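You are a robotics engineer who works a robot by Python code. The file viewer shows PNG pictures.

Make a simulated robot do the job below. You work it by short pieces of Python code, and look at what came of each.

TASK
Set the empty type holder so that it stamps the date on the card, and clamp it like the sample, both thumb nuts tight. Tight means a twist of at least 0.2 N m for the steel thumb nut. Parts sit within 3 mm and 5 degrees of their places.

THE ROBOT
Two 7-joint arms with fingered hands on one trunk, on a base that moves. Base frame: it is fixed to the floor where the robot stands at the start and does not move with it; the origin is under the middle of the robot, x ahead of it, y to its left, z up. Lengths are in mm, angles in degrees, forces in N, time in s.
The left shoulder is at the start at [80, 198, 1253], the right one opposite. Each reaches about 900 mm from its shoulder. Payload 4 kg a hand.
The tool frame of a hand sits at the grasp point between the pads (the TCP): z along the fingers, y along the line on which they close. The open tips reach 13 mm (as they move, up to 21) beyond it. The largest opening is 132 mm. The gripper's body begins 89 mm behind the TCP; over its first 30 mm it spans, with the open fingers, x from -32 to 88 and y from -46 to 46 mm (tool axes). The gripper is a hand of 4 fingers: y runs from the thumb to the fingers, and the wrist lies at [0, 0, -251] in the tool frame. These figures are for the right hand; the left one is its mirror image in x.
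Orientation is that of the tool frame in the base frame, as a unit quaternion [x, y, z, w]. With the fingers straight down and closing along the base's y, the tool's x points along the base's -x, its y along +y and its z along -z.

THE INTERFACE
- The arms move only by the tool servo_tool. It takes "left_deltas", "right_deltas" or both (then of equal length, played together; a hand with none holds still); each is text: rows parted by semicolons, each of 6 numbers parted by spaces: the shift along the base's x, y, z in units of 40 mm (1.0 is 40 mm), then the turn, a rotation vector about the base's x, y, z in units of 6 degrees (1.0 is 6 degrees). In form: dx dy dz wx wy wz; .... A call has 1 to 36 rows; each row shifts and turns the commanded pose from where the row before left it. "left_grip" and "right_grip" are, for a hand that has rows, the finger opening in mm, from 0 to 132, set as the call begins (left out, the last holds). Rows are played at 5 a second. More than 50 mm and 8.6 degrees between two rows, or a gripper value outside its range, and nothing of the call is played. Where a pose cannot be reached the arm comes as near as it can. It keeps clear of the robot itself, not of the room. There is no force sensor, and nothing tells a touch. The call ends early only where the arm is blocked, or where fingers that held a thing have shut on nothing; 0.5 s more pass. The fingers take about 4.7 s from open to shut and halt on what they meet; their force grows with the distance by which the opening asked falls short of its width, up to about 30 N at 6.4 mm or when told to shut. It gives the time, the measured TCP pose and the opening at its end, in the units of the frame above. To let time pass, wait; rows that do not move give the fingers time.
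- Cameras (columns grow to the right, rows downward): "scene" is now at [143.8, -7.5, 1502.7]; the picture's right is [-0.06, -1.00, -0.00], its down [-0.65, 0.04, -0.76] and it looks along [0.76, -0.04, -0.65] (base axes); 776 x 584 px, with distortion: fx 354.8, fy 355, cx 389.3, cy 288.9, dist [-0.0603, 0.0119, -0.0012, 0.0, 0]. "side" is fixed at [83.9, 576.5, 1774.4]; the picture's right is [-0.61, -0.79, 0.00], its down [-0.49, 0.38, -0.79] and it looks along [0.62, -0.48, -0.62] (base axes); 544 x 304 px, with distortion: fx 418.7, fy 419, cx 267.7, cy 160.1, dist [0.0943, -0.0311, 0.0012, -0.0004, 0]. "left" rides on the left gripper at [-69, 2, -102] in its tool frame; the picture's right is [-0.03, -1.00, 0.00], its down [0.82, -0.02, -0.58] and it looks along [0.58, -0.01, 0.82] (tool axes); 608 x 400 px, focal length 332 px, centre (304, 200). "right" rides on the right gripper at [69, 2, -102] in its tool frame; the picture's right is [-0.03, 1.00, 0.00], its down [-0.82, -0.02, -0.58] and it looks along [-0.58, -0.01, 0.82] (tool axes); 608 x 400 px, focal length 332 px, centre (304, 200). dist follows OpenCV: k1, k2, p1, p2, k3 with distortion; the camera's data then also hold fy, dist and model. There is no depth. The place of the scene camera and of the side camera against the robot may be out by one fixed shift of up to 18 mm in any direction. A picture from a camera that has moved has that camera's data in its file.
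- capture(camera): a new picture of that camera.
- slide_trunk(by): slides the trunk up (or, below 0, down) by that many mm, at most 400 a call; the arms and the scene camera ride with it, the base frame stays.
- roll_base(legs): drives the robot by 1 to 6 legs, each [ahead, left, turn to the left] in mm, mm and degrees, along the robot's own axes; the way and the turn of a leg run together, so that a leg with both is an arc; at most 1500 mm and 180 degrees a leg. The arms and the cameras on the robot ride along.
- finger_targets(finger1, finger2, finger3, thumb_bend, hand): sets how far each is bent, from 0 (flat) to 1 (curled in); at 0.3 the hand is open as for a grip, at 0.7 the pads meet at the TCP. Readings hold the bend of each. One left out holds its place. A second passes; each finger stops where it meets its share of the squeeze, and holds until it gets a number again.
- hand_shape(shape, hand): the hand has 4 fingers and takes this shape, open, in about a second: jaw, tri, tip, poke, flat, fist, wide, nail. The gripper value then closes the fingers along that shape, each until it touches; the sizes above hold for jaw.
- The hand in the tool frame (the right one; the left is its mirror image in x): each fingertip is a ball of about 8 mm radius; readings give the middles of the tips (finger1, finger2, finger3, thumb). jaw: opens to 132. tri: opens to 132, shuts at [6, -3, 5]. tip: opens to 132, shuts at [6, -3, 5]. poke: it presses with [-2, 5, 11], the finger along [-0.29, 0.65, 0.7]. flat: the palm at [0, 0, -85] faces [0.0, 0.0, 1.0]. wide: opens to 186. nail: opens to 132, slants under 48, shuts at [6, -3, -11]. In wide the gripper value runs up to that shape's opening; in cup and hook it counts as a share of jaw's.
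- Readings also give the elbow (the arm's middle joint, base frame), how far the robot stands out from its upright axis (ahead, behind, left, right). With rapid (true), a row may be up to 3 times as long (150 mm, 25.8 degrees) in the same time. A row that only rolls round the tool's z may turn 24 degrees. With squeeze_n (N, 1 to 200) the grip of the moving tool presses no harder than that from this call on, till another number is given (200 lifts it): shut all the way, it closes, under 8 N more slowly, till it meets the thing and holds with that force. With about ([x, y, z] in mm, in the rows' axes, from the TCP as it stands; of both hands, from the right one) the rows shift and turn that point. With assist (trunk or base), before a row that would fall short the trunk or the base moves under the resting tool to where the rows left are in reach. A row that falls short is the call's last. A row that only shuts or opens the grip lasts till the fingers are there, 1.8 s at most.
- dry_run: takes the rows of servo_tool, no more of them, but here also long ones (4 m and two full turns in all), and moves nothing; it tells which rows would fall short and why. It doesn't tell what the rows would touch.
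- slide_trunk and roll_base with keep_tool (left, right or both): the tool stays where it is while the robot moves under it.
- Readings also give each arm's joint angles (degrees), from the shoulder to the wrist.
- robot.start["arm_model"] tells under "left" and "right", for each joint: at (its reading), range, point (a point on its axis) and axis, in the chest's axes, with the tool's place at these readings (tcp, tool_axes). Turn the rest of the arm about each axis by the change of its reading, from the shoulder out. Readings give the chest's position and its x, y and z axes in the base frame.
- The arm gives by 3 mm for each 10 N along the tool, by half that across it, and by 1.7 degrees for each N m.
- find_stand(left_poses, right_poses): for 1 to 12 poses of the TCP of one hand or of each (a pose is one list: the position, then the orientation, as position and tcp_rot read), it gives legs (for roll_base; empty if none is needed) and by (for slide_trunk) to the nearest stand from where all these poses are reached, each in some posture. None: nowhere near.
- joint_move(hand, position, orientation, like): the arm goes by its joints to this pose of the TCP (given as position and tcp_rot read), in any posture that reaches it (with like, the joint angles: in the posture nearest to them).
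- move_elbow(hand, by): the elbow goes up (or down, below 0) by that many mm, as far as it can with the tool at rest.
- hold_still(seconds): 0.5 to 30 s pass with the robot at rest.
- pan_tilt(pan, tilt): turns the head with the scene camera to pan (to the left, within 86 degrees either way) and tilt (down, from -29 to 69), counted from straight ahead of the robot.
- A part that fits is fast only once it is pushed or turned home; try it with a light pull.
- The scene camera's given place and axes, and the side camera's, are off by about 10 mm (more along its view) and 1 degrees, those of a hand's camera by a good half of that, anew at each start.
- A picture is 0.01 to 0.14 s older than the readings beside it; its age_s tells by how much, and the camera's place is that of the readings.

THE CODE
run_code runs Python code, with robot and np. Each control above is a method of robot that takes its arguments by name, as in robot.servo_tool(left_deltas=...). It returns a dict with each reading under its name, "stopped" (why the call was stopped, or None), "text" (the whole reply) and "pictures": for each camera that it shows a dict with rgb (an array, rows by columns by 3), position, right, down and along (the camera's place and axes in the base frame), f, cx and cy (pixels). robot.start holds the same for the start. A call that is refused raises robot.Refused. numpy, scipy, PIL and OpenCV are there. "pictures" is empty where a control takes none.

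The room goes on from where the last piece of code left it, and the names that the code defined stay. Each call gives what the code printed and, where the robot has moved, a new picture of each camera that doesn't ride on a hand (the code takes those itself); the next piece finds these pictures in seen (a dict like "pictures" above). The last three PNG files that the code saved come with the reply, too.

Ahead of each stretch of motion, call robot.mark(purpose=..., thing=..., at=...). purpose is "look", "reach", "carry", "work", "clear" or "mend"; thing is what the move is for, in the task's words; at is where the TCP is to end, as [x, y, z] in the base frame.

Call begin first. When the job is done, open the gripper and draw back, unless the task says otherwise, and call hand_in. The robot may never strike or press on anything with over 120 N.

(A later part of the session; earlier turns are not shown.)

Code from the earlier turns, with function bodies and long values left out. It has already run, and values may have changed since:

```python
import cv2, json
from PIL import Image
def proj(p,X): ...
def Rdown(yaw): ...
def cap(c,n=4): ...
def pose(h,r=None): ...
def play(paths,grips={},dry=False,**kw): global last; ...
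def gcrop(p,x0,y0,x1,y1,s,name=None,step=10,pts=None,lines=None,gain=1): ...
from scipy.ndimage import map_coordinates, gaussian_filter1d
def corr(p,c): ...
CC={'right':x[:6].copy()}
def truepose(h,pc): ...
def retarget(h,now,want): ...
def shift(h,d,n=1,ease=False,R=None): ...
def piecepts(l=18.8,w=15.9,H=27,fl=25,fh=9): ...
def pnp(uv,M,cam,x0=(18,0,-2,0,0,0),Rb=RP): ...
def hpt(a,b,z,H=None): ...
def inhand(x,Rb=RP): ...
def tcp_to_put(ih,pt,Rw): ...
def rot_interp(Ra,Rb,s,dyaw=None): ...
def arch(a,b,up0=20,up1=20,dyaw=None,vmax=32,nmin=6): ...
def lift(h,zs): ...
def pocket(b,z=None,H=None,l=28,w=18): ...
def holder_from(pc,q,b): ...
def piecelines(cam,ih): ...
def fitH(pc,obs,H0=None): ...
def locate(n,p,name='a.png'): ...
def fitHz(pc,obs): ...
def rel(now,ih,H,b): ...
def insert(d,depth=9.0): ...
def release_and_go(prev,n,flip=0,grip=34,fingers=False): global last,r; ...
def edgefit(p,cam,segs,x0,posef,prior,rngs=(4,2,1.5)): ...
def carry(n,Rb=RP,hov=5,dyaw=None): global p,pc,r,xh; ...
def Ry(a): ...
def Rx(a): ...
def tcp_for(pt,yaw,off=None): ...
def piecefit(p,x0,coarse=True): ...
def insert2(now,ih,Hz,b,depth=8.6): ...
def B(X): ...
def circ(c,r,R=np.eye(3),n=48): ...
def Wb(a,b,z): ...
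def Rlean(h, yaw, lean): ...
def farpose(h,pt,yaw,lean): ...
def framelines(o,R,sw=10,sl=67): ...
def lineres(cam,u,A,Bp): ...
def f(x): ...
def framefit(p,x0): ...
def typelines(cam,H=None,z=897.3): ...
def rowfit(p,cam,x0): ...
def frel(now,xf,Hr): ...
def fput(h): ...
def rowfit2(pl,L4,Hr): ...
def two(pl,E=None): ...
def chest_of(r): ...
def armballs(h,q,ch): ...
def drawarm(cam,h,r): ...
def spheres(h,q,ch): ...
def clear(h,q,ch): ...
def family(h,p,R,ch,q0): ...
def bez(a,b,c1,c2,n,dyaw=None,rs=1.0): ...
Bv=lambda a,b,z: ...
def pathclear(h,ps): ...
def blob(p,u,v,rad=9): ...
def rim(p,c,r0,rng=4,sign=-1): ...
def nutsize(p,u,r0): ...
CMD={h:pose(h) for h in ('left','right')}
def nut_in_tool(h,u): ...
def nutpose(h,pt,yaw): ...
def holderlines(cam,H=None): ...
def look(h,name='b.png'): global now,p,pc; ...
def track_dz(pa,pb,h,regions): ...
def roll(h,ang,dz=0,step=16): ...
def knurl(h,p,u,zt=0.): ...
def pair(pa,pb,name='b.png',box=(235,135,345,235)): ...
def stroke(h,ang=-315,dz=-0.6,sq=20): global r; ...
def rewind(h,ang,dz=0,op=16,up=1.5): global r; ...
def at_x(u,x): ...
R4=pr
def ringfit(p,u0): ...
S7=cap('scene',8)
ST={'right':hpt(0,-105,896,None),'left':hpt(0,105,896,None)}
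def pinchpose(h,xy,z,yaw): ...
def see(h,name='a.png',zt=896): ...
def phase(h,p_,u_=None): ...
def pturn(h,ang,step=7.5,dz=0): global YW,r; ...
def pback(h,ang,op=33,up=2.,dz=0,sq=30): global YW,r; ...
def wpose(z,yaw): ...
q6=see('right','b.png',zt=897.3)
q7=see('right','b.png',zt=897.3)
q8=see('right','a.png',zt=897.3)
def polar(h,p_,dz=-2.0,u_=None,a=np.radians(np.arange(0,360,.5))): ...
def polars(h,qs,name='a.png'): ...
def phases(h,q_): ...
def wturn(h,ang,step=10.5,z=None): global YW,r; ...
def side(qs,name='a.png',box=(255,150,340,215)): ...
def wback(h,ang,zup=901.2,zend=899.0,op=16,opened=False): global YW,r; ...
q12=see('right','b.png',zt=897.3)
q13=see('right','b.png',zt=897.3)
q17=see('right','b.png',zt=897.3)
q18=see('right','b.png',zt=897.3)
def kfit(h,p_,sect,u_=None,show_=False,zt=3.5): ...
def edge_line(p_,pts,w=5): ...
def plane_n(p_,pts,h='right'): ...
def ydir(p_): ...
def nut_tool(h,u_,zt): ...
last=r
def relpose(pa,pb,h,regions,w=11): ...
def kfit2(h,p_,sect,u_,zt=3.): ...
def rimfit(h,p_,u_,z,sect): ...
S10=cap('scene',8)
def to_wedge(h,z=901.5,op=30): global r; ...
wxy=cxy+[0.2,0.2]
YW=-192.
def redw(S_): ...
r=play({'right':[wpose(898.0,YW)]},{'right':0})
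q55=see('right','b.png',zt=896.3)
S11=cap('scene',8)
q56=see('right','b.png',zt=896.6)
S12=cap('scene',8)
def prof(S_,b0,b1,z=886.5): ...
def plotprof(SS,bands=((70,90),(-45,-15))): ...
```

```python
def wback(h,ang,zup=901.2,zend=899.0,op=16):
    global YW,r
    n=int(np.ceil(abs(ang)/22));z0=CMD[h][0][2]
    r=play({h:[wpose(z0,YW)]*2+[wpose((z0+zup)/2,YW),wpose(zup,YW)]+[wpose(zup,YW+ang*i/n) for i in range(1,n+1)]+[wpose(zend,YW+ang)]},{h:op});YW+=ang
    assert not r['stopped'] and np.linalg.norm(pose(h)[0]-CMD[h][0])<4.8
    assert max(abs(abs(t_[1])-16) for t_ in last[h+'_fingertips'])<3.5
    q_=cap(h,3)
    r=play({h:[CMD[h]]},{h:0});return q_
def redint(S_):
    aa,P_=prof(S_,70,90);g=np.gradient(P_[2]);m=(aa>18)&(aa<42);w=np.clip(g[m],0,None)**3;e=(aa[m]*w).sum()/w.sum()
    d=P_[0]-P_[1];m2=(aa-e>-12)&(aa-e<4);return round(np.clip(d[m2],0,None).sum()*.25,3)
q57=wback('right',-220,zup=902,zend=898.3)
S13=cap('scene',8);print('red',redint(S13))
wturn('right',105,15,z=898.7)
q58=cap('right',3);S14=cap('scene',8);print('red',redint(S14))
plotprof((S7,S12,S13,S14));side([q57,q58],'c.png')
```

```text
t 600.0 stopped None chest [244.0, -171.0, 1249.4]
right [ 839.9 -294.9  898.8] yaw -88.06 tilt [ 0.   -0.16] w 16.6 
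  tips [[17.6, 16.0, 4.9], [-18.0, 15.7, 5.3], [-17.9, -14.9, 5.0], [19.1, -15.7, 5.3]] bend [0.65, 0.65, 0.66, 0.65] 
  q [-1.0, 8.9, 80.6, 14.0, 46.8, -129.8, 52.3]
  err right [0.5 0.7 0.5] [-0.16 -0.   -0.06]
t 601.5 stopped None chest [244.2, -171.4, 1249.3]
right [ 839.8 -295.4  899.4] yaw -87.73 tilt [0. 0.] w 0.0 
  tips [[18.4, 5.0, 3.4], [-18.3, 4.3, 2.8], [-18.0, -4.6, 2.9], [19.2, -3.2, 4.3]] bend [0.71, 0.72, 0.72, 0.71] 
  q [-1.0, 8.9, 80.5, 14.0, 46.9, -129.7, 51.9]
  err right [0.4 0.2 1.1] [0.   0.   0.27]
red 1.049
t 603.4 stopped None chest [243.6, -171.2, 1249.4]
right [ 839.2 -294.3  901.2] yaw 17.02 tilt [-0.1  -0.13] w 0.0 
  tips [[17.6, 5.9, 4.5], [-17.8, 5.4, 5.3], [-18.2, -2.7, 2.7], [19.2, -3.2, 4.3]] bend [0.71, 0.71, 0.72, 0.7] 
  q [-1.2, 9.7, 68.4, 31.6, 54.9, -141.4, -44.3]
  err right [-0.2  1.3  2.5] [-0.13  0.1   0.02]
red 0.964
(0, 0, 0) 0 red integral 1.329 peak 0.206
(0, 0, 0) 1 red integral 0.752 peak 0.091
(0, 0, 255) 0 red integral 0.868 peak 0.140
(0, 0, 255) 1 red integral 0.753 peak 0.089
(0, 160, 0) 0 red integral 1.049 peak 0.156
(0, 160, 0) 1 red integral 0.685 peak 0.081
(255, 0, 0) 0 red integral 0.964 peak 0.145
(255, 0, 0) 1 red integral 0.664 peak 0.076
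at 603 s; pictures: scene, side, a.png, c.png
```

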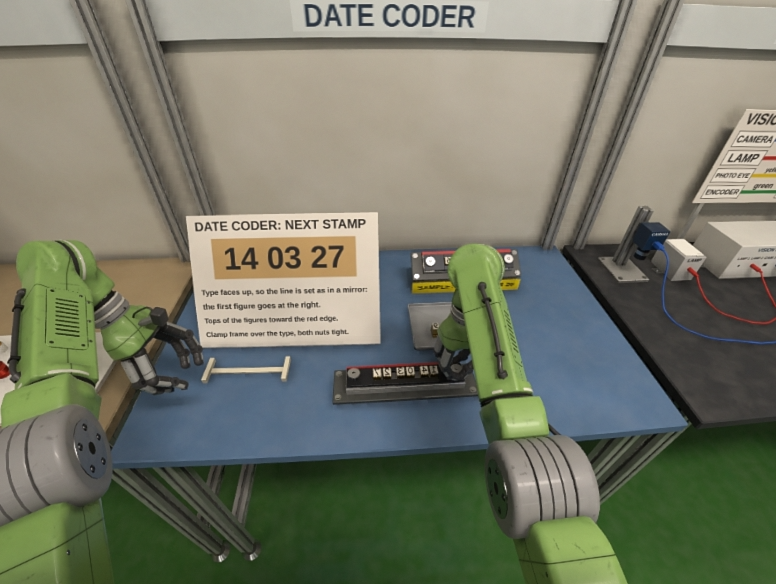

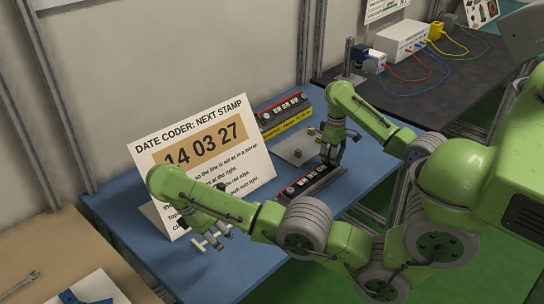

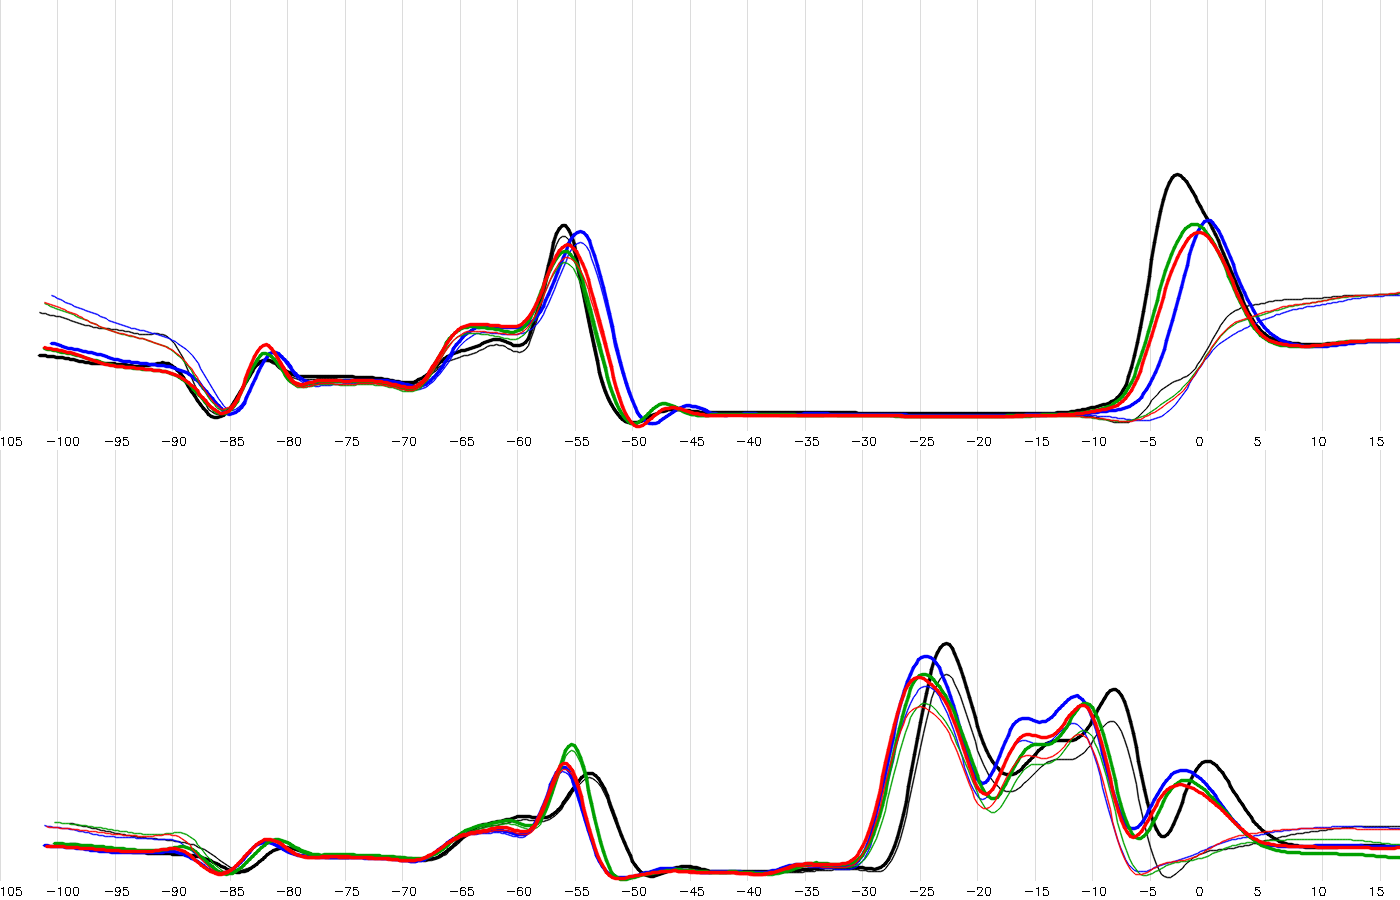

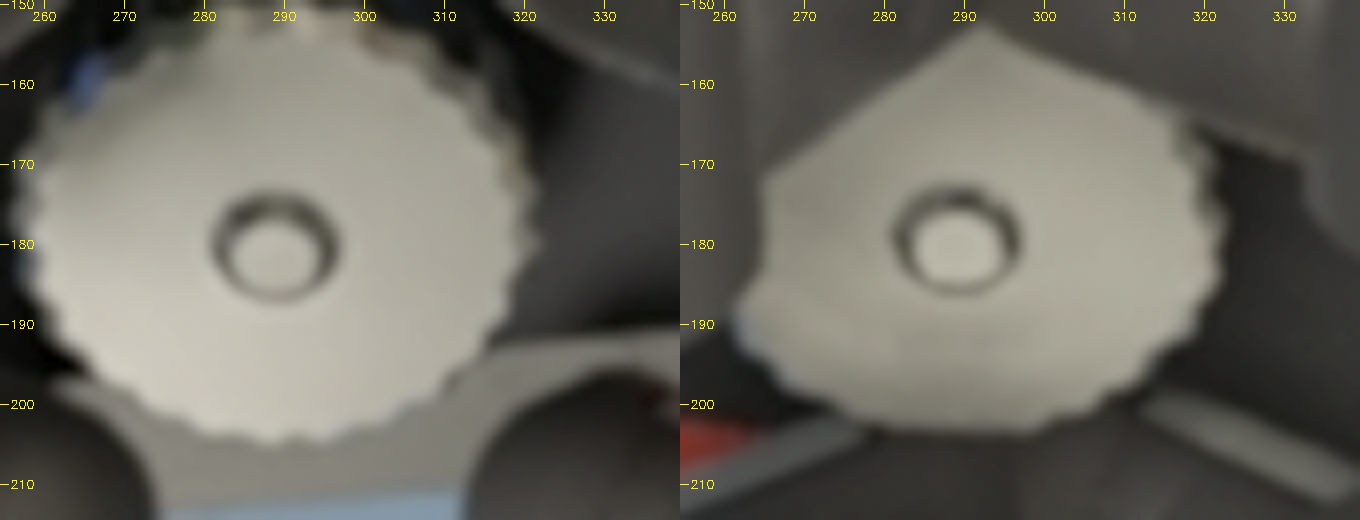

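```python
print(ringfit(q57,(289,180.5)),ringfit(q58,(289,180)))
wturn('right',-60,15,z=898.6)
q59=cap('right',3);print(ringfit(q59,(290,180)))
robot.mark(purpose="reach",thing="left thumb nut",at=[813,-87,902.5])
wxyR=wxy.copy();wxyL=np.array([813.6,-86.9])
pp=[wpose(898.6,YW)]*2+[wpose(901,YW),wpose(907,YW),wpose(915,YW+4)]
n_=12
for i in range(1,n_+1):
    s_=i/n_;k_=s_*s_*(3-2*s_)
    pp.append((np.r_[wxyR*(1-k_)+wxyL*k_,917+7*np.sin(np.pi*s_)],Rdown(YW+4+8.3*i)))
y_=YW+4+8.3*n_;wxy=wxyL.copy()
pp+=[wpose(917,a_) for a_ in np.linspace(y_,120,4)[1:]]+[wpose(912,120)]
d_=play({'right':pp},dry=True)
assert 'fall short' not in d_['text']
r=play({'right':pp},{'right':16});YW=120.
STR=ST['right'].copy();ST['right']=np.array([813.2,-86.8,897.3])
robot.capture(camera='right')
m0=see('right','b.png',zt=900.5)
```

```text
(array([288.99, 180.29,   7.9 ,  -0.19,   1.46,   5.26,   0.86, 161.26,  66.82, 160.75,  -0.44,   1.52]), np.float64(5.2)) (array([289.2 , 179.4 ,   7.86,  -0.09,   1.39,   5.44,   0.85, 137.25,  62.78, 161.88,   0.9 ,   0.19]), np.float64(5.9))
t 604.7 stopped None chest [243.7, -171.4, 1249.4]
right [ 839.5 -294.7  900.8] yaw -42.92 tilt [-0.26 -0.02] w 0.0 
  tips [[17.3, 5.9, 3.6], [-18.1, 6.9, 5.2], [-18.4, -0.8, 1.2], [19.2, -3.2, 4.3]] bend [0.71, 0.7, 0.74, 0.7] 
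  q [-1.1, 8.9, 77.8, 18.1, 48.6, -132.5, 9.1]
  err right [0.1 0.9 2.2] [-0.02  0.26  0.08]
(array([291.9 , 180.48,   6.45,  -1.58,   1.25,   4.8 ,   0.78, 127.59,  71.47, 148.67,   0.92,  -0.17]), np.float64(8.9))
every row is in reach
right fingertips at the last pose, as now bent (base frame): [[818.0, -104.0, 909.0], [799.0, -74.0, 908.0], [806.0, -70.0, 911.0], [827.0, -100.0, 909.0]]
t 609.8 stopped None chest [243.3, -171.5, 1245.9]
right [815.5 -85.  912.9] yaw 120.00 tilt [-0.33 -0.34] w 15.8 
  tips [[18.2, 15.0, 4.8], [-17.8, 15.9, 5.9], [-18.0, -16.5, 5.1], [17.9, -17.2, 5.9]] bend [0.65, 0.65, 0.65, 0.65] 
  q [-23.8, 27.6, 46.2, 38.3, 59.3, -147.1, -120.4]
  err right [1.9 1.9 0.9] [-0.34  0.33 -0.  ]
true tcp [813.48 -85.17 913.64] yaw 120.20 pinch-stud [  9.33 -13.93  16.41] pred px [294.51 161.56]
balls z [np.float64(909.0), np.float64(907.8), np.float64(908.4), np.float64(907.7)]
ring [296.43 167.82   7.44   0.6   -2.53   4.76   0.91] 3.2 -> [-1.3   0.66  3.2 ]
at 610 s; pictures: scene, side, b.png
```

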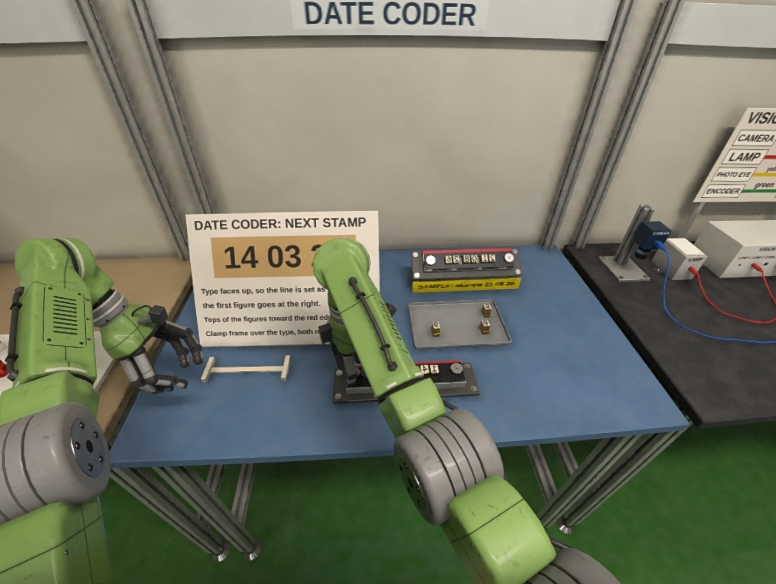

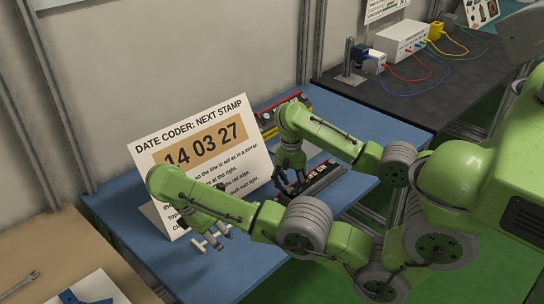

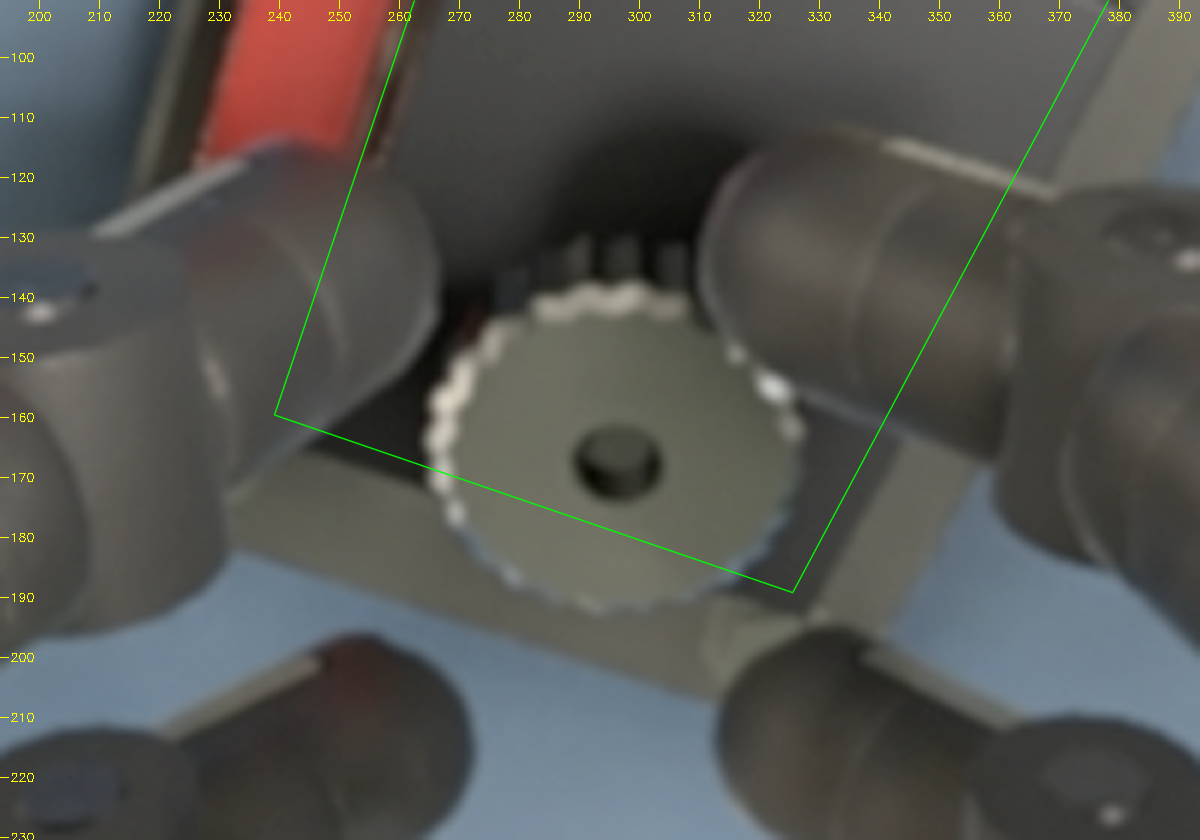

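```python
def ringcrops(lst,name='a.png'):
    rows_=[]
    for row in lst:
        ims=[]
        for nm,q_,u_ in row:
            M=np.array([[1/14.,0,u_[0]-12],[0,1/14.,u_[1]-11]]);im=cv2.warpAffine(q_['rgb'],M,(336,308),flags=cv2.INTER_CUBIC|cv2.WARP_INVERSE_MAP)
            im=np.clip(im.astype(float)*190/np.percentile(im,75),0,255).astype(np.uint8);cv2.putText(im,nm,(5,18),0,.6,(255,0,0),2);ims.append(im)
        rows_.append(np.hstack(ims))
    Image.fromarray(np.vstack(rows_)).save(name)
ringcrops([[('R4 0',R4,(291.9,171.5)),('q12 270',q12,(289,182.1)),('q58',q58,(289.2,179.4)),('q17 487',q17,(292.2,181.6))],
           [('q7 158',q7,(294.1,182.5)),('q8 181',q8,(293.7,181.4)),('q57',q57,(289,180.3)),('q18 570',q18,(292.7,181))],
           [('q6 158',q6,(287.9,181.4)),('q13 382',q13,(292,180.3)),('q59',q59,(290.5,180.3)),('q55',q55,(289.5,176.5))]])
```

```text
at 610 s; pictures: a.png
```

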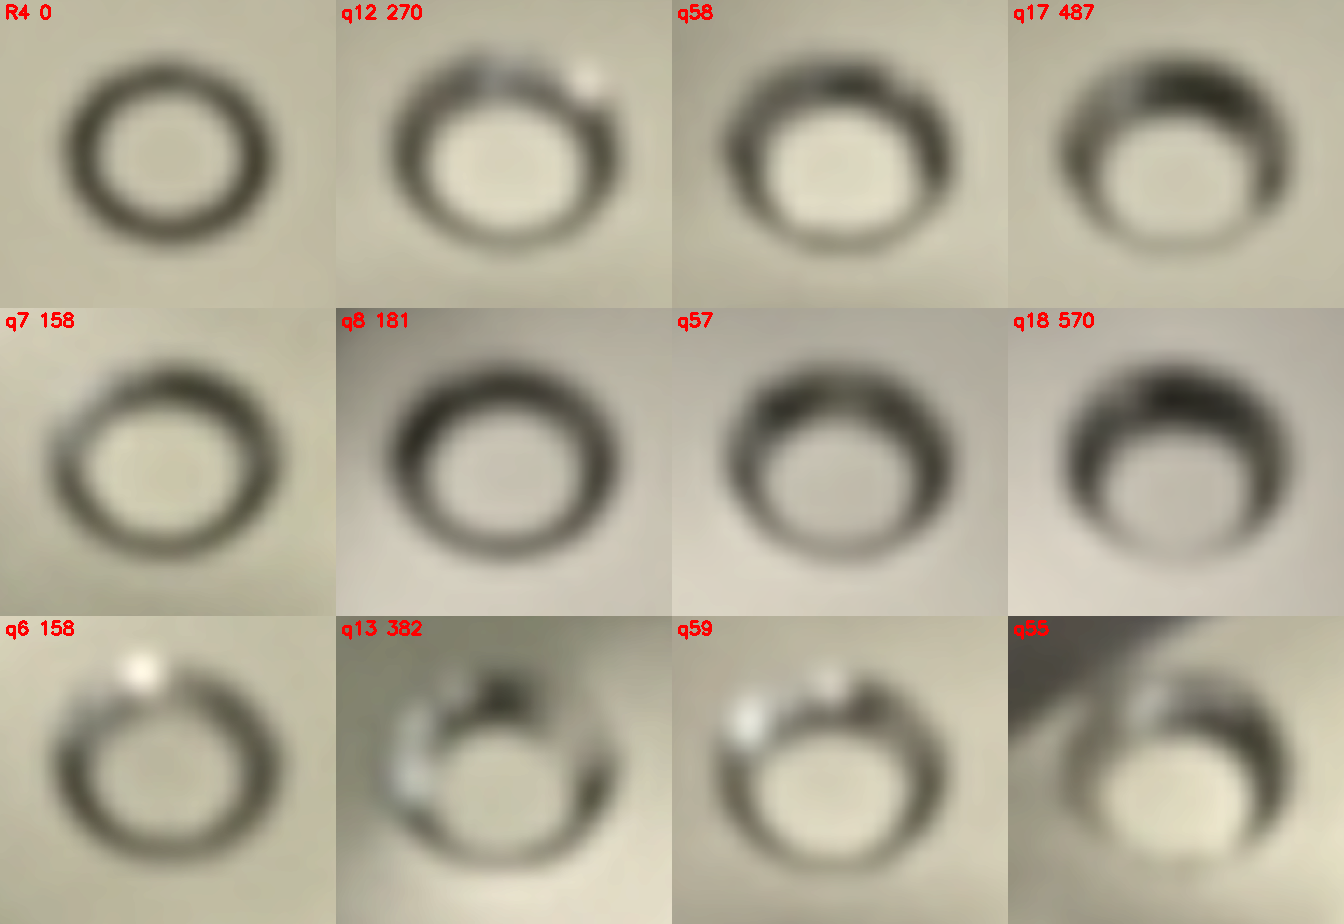

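```python
nt_=nut_tool('right',(296.4,167.8),12.7);print(nt_);wxy=wxy+(CMD['right'][1]@nt_)[:2];print(wxy)
r=play({'right':[wpose(z_,YW) for z_ in (910,906,903,901.4)]})
m1=cap('right',2)
robot.mark(purpose="work",thing="left thumb nut",at=[813,-87,899.5])
r=play({'right':[CMD['right']]},{'right':0})
m2=cap('right',2)
wturn('right',-292.5,16.3,z=900.8)
m3=see('right','b.png',zt=899.7)
side([m1,m2,m3])
```

```text
[ 0.26  1.76 12.7 ]
[812.21 -88.01]
t 610.8 stopped None chest [243.3, -171.3, 1246.0]
right [812.3 -86.9 903.6] yaw 120.00 tilt [-0.33 -0.34] w 15.8 
  tips [[18.2, 15.0, 4.8], [-17.8, 15.9, 5.9], [-18.0, -16.5, 5.1], [17.9, -17.2, 5.9]] bend [0.65, 0.65, 0.65, 0.65] 
  q [-23.8, 26.5, 45.4, 39.6, 58.3, -145.9, -121.3]
  err right [0.09 1.11 2.2 ] [-0.34  0.33 -0.  ]
t 611.9 stopped None chest [243.3, -171.4, 1245.9]
right [812.4 -86.9 903.1] yaw 119.84 tilt [-0.23 -0.4 ] w 0.1 
  tips [[18.5, 5.0, 4.6], [-18.5, 4.7, 5.0], [-17.5, -6.8, 4.0], [18.6, -4.7, 5.2]] bend [0.71, 0.71, 0.71, 0.7] 
  q [-23.8, 26.5, 45.3, 39.7, 58.2, -145.8, -121.3]
  err right [0.19 1.11 1.7 ] [-0.4   0.23 -0.16]
t 616.0 stopped None chest [243.1, -171.4, 1246.2]
right [812.2 -86.6 903.7] yaw -172.32 tilt [-0.24  0.1 ] w 0.1 
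  tips [[18.0, 6.9, 7.8], [-18.6, 3.9, 6.7], [-18.6, -2.9, 1.9], [19.7, 0.6, 1.1]] bend [0.7, 0.71, 0.73, 0.75] 
  q [-23.7, 25.4, 71.4, 1.1, 41.5, -121.0, 154.0]
  err right [-0.01  1.41  2.9 ] [0.1  0.24 0.18]
true tcp [811.93 -86.43 902.3 ] yaw -172.34 pinch-stud [16.57  2.76  5.02] pred px [293.03 175.51]
balls z [np.float64(894.5), np.float64(895.6), np.float64(900.4), np.float64(901.2)]
ring [ 6260.73 -5157.49  8600.01 -9660.33  3548.21  4233.21    48.89] 11.9 -> [ 229.37 -176.11    2.4 ]
at 616 s; pictures: scene, side, b.png, a.png
```

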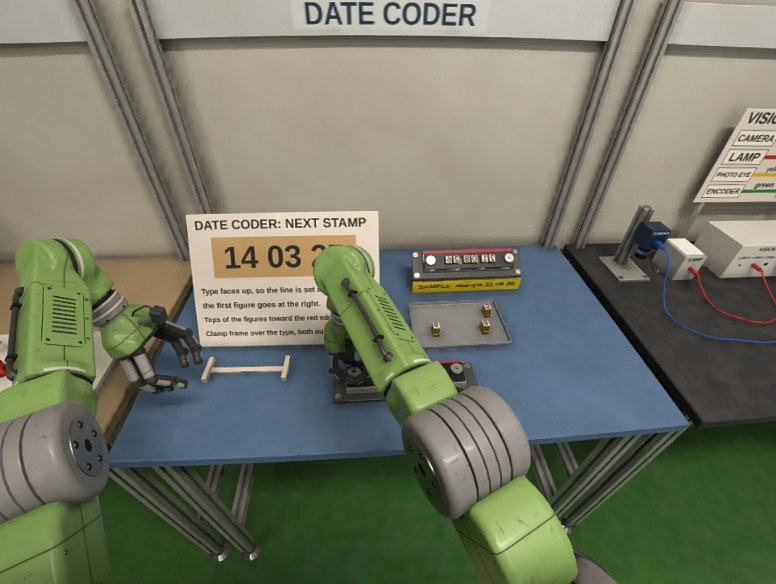

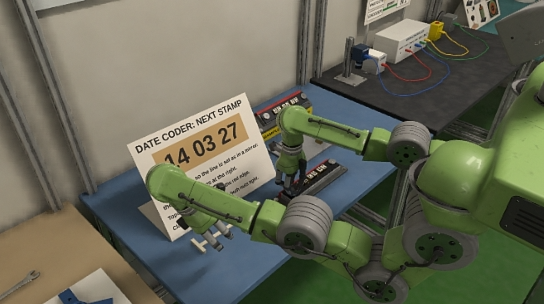

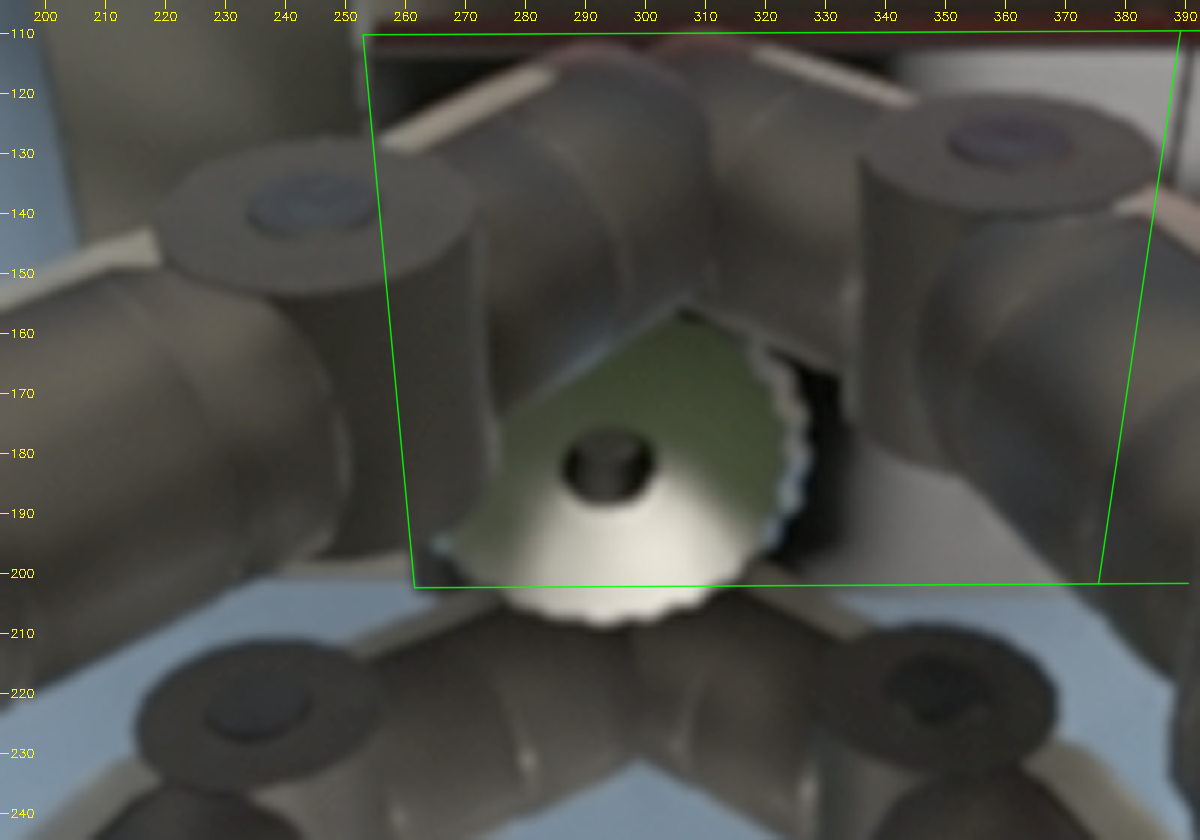

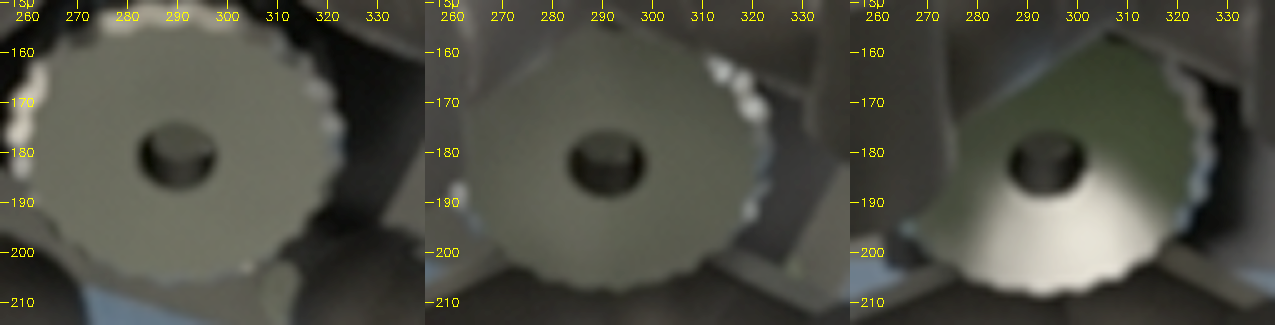

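```python
m4=wback('right',292.5,zup=902,zend=900.0)
print(ringfit(m1,(290,181)),ringfit(m4,(290,181)))
wturn('right',-292.5,16.3,z=899.6)
m5=see('right','b.png',zt=898.9)
side([m1,m4,m5])
```

```text
t 620.7 stopped None chest [243.4, -171.5, 1247.2]
right [812.2 -86.  901.4] yaw 120.51 tilt [-0.06 -0.1 ] w 15.6 
  tips [[18.9, 15.5, 4.5], [-17.9, 16.5, 4.2], [-18.2, -16.4, 3.7], [19.4, -16.2, 5.1]] bend [0.65, 0.66, 0.65, 0.65] 
  q [-23.8, 32.6, 26.3, 57.8, 69.6, -158.9, -110.6]
  err right [-0.01  2.01  1.4 ] [-0.1   0.06  0.51]
t 622.4 stopped None chest [243.6, -171.7, 1247.1]
right [811.9 -86.7 900.5] yaw 120.25 tilt [-0.1   0.06] w 0.0 
  tips [[17.9, 3.7, 4.2], [-18.6, 2.7, 3.1], [-17.0, -4.3, 4.3], [18.7, -2.3, 4.8]] bend [0.72, 0.72, 0.72, 0.7] 
  q [-23.8, 32.7, 26.1, 57.9, 69.4, -158.7, -110.6]
  err right [-0.31  1.31  0.5 ] [0.06 0.1  0.25]
(array([289.86, 180.73,   7.93,   1.02,  -2.75,   5.26,   0.98,  83.64,  18.87,  52.13,   0.08,   0.33]), np.float64(4.1)) (array([290.09, 180.77,   7.98,   0.35,  -2.97,   4.91,   0.91,  80.47,  19.73,  47.79,   0.1 ,   0.3 ]), np.float64(3.1))
t 626.5 stopped None chest [244.5, -172.3, 1246.1]
right [812.7 -87.5 902.1] yaw -172.66 tilt [ 0.02 -0.34] w 0.0 
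  tips [[17.5, 1.9, 3.1], [-17.5, 2.1, 3.4], [-17.6, -4.7, 5.7], [18.3, -4.9, 6.1]] bend [0.73, 0.73, 0.71, 0.7] 
  q [-23.9, 23.5, 65.8, 12.8, 45.1, -127.7, 158.4]
  err right [0.49 0.51 2.5 ] [-0.34 -0.02 -0.16]
true tcp [812.37 -86.22 902.6 ] yaw -172.68 pinch-stud [17.02  2.87  5.33] pred px [293.35 176.08]
balls z [np.float64(899.5), np.float64(899.2), np.float64(896.9), np.float64(896.5)]
ring [  287.69   167.73    13.13 -2397.06   -15.01  2393.65     5.41] 8.2 -> [4.43 2.58 1.6 ]
at 626 s; pictures: scene, side, b.png, a.png
```

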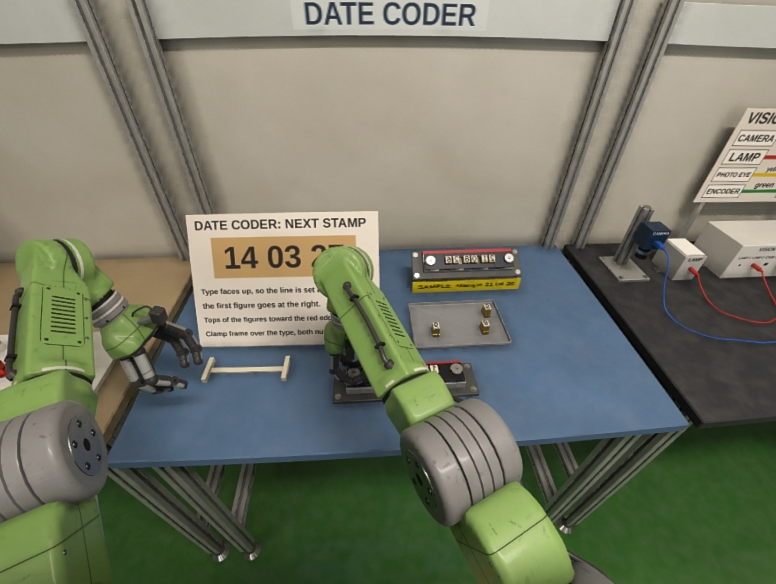

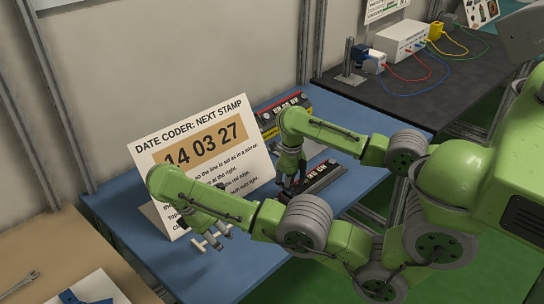

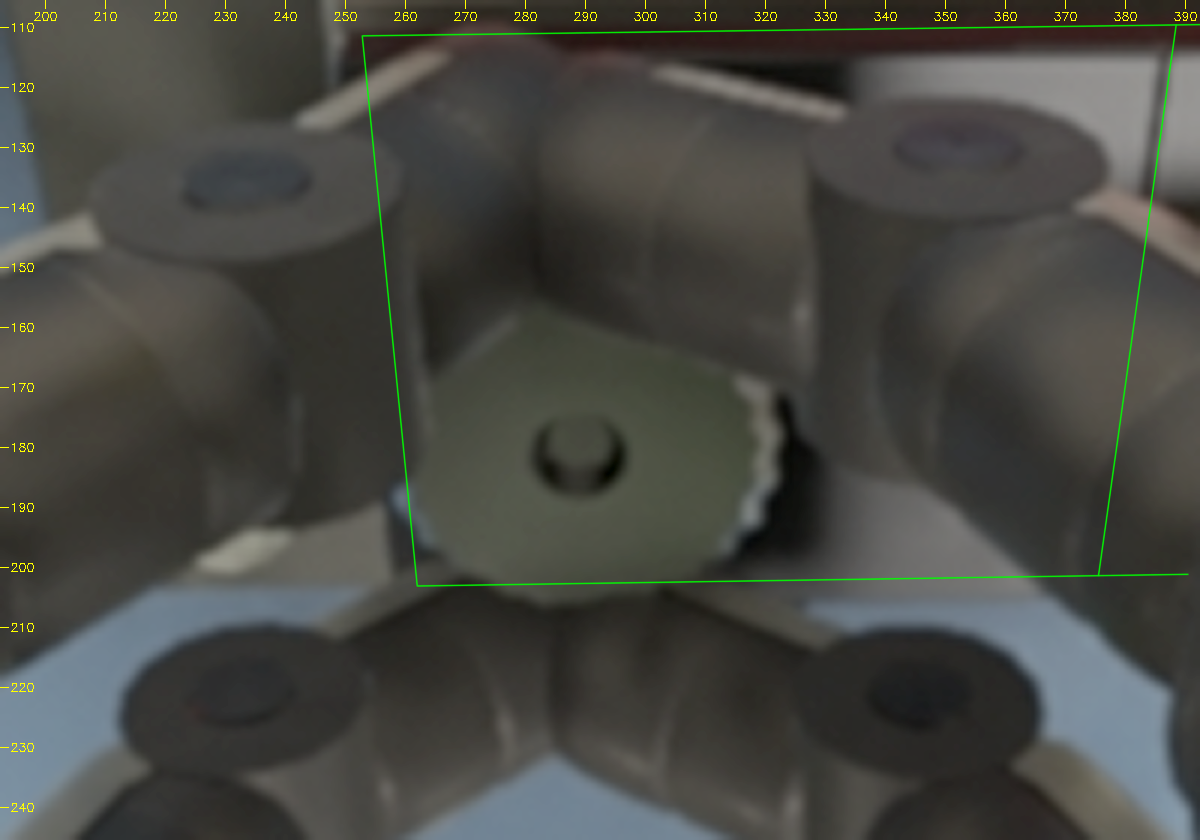

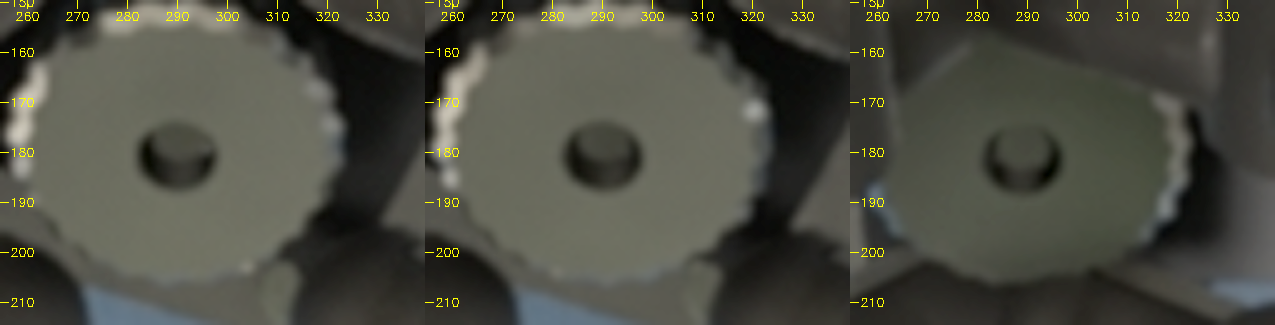

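```python
m6=wback('right',285,zup=901.6,zend=899.3)
wturn('right',-277.5,16.4,z=898.9)
m7=see('right','b.png',zt=898.1)
ringcrops([[('m1',m1,(289.9,180.7)),('m4',m4,(290.1,180.8)),('m5',m5,(289,181.2)),('m6',m6,(290,180.5))]],'c.png')
side([m4,m6,m7]);print(ringfit(m6,(290,181)))
```

```text
t 631.7 stopped None chest [242.2, -170.7, 1248.9]
right [813.  -86.7 900.6] yaw 112.43 tilt [-0.1  -0.35] w 17.1 
  tips [[18.0, 15.2, 5.4], [-17.4, 15.6, 4.8], [-18.7, -15.5, 4.4], [18.9, -16.0, 5.5]] bend [0.65, 0.65, 0.65, 0.65] 
  q [-23.9, 33.6, 23.9, 59.3, 70.1, -159.7, -102.0]
  err right [0.79 1.31 1.3 ] [-0.35  0.1  -0.07]
t 633.3 stopped None chest [242.5, -170.8, 1248.8]
right [813.1 -87.  900.2] yaw 112.43 tilt [-0.1  -0.35] w 0.0 
  tips [[18.2, 5.1, 5.4], [-18.1, 5.0, 2.5], [-18.7, -4.6, 3.7], [19.3, -3.1, 4.5]] bend [0.71, 0.72, 0.71, 0.71] 
  q [-23.9, 33.6, 23.9, 59.3, 70.1, -159.7, -101.9]
  err right [0.89 1.01 0.9 ] [-0.35  0.1  -0.07]
t 637.2 stopped None chest [243.8, -171.6, 1247.7]
right [812.  -86.7 902.6] yaw -164.94 tilt [0.11 0.02] w 0.0 
  tips [[17.7, 7.6, 7.0], [-17.9, 1.4, 2.1], [-17.3, -5.3, 6.3], [18.0, -0.2, 2.0]] bend [0.7, 0.73, 0.7, 0.73] 
  q [-23.8, 23.1, 64.0, 16.0, 46.2, -128.9, 151.6]
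  err right [-0.21  1.31  3.7 ] [ 0.01 -0.11  0.06]
true tcp [812.03 -86.75 901.84] yaw -164.97 pinch-stud [16.21  4.72  4.58] pred px [292.52 176.31]
balls z [np.float64(894.9), np.float64(899.7), np.float64(895.5), np.float64(899.9)]
ring [292.4  179.79   7.83  -0.29  -1.74   5.46   1.19] 5.4 -> [-1.09 -0.22  0.8 ]
(array([290.14, 181.48,   7.91,   0.24,  -2.24,   5.42,   0.96,  82.7 ,   9.94,  59.3 ,  -0.05,   0.06]), np.float64(2.0))
at 637 s; pictures: scene, side, b.png, c.png, a.png
```

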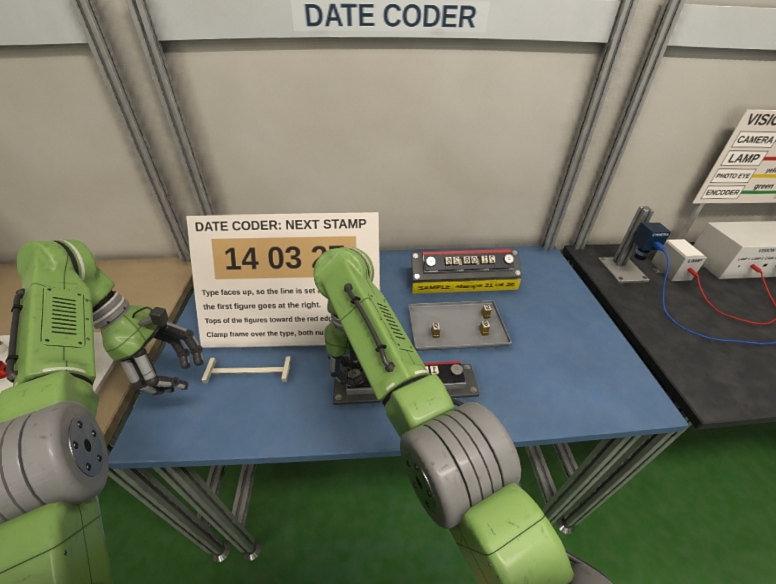

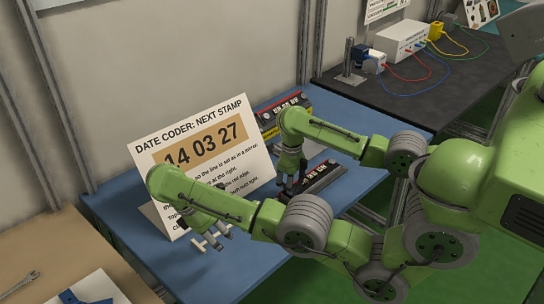

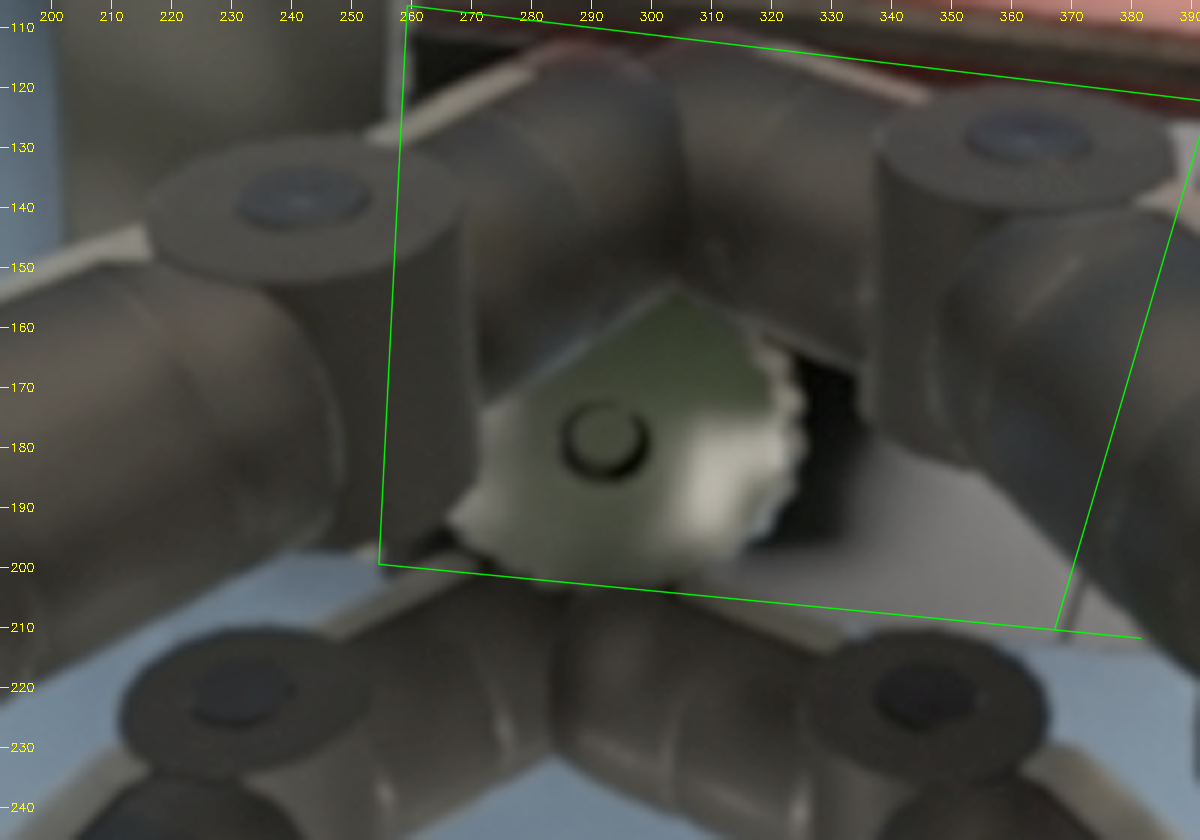

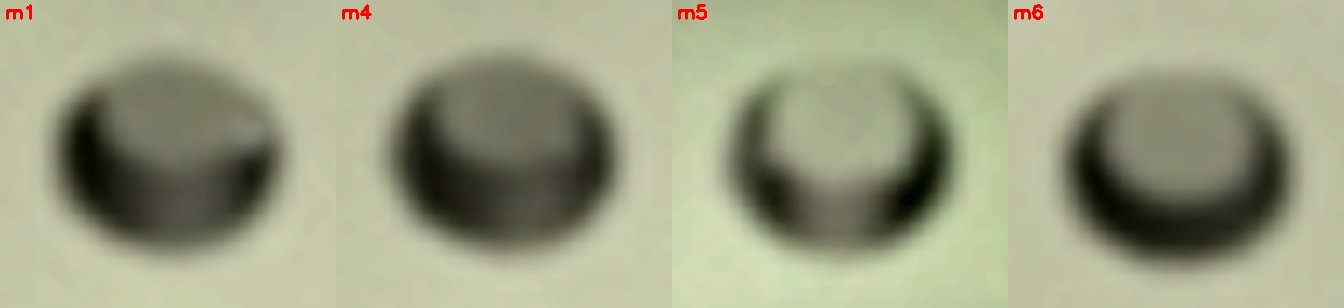

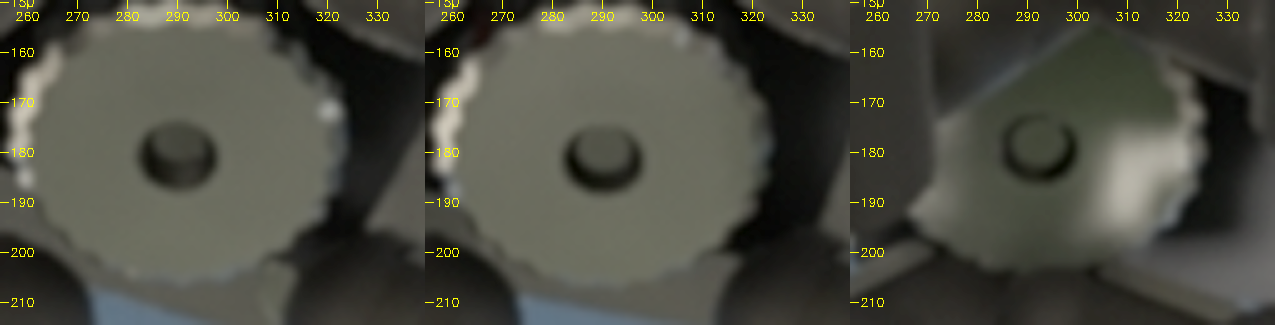

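```python
m8=wback('right',292.5,zup=901.4,zend=898.5)
wturn('right',-292.5,16.4,z=898.2)
m9=see('right','b.png',zt=897.4)
side([m6,m8,m9]);print(ringfit(m8,(290,181)),YW)
```

```text
t 641.9 stopped None chest [242.3, -172.4, 1249.3]
right [811.  -87.5 901.3] yaw 127.79 tilt [ 0.31 -0.15] w 15.7 
  tips [[18.5, 16.4, 5.0], [-17.9, 16.2, 5.5], [-18.7, -15.9, 5.0], [19.4, -15.7, 5.5]] bend [0.65, 0.65, 0.65, 0.66] 
  q [-23.9, 33.0, 23.8, 60.2, 69.2, -158.9, -117.9]
  err right [-1.21  0.51  2.8 ] [-0.15 -0.31  0.29]
t 643.5 stopped None chest [242.5, -172.1, 1249.3]
right [811.1 -87.2 900.8] yaw 127.43 tilt [ 0.15 -0.2 ] w 0.0 
  tips [[18.3, 4.4, 5.4], [-17.9, 3.6, 3.4], [-18.4, -3.5, 3.2], [18.7, -3.7, 5.2]] bend [0.71, 0.73, 0.72, 0.7] 
  q [-23.9, 32.9, 23.8, 60.2, 69.1, -158.8, -117.8]
  err right [-1.11  0.81  2.3 ] [-0.2  -0.15 -0.07]
t 647.6 stopped None chest [244.4, -170.9, 1247.7]
right [813.1 -85.6 899.2] yaw -165.41 tilt [0.11 0.01] w 0.0 
  tips [[18.7, 3.1, 4.3], [-18.4, 3.7, 5.2], [-17.9, -1.6, 1.5], [19.2, -2.6, 3.6]] bend [0.72, 0.72, 0.73, 0.7] 
  q [-23.8, 22.8, 64.9, 14.6, 45.5, -127.8, 151.3]
  err right [0.89 2.41 1.  ] [ 0.01 -0.11 -0.41]
true tcp [811.8  -87.3  900.54] yaw -165.54 pinch-stud [16.03  3.99  3.28] pred px [291.15 177.25]
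balls z [np.float64(896.3), np.float64(895.3), np.float64(899.0), np.float64(897.0)]
ring [291.51 180.43   8.04   0.35  -1.05   5.74   1.07] 4.5 -> [-1.32 -0.44  0.1 ]
(array([288.06, 181.62,   7.86,   0.12,  -1.58,   5.61,   0.92,  86.21,  12.88,  74.29,   0.2 ,   0.62]), np.float64(2.3)) -165.0
at 648 s; pictures: scene, side, b.png, a.png
```

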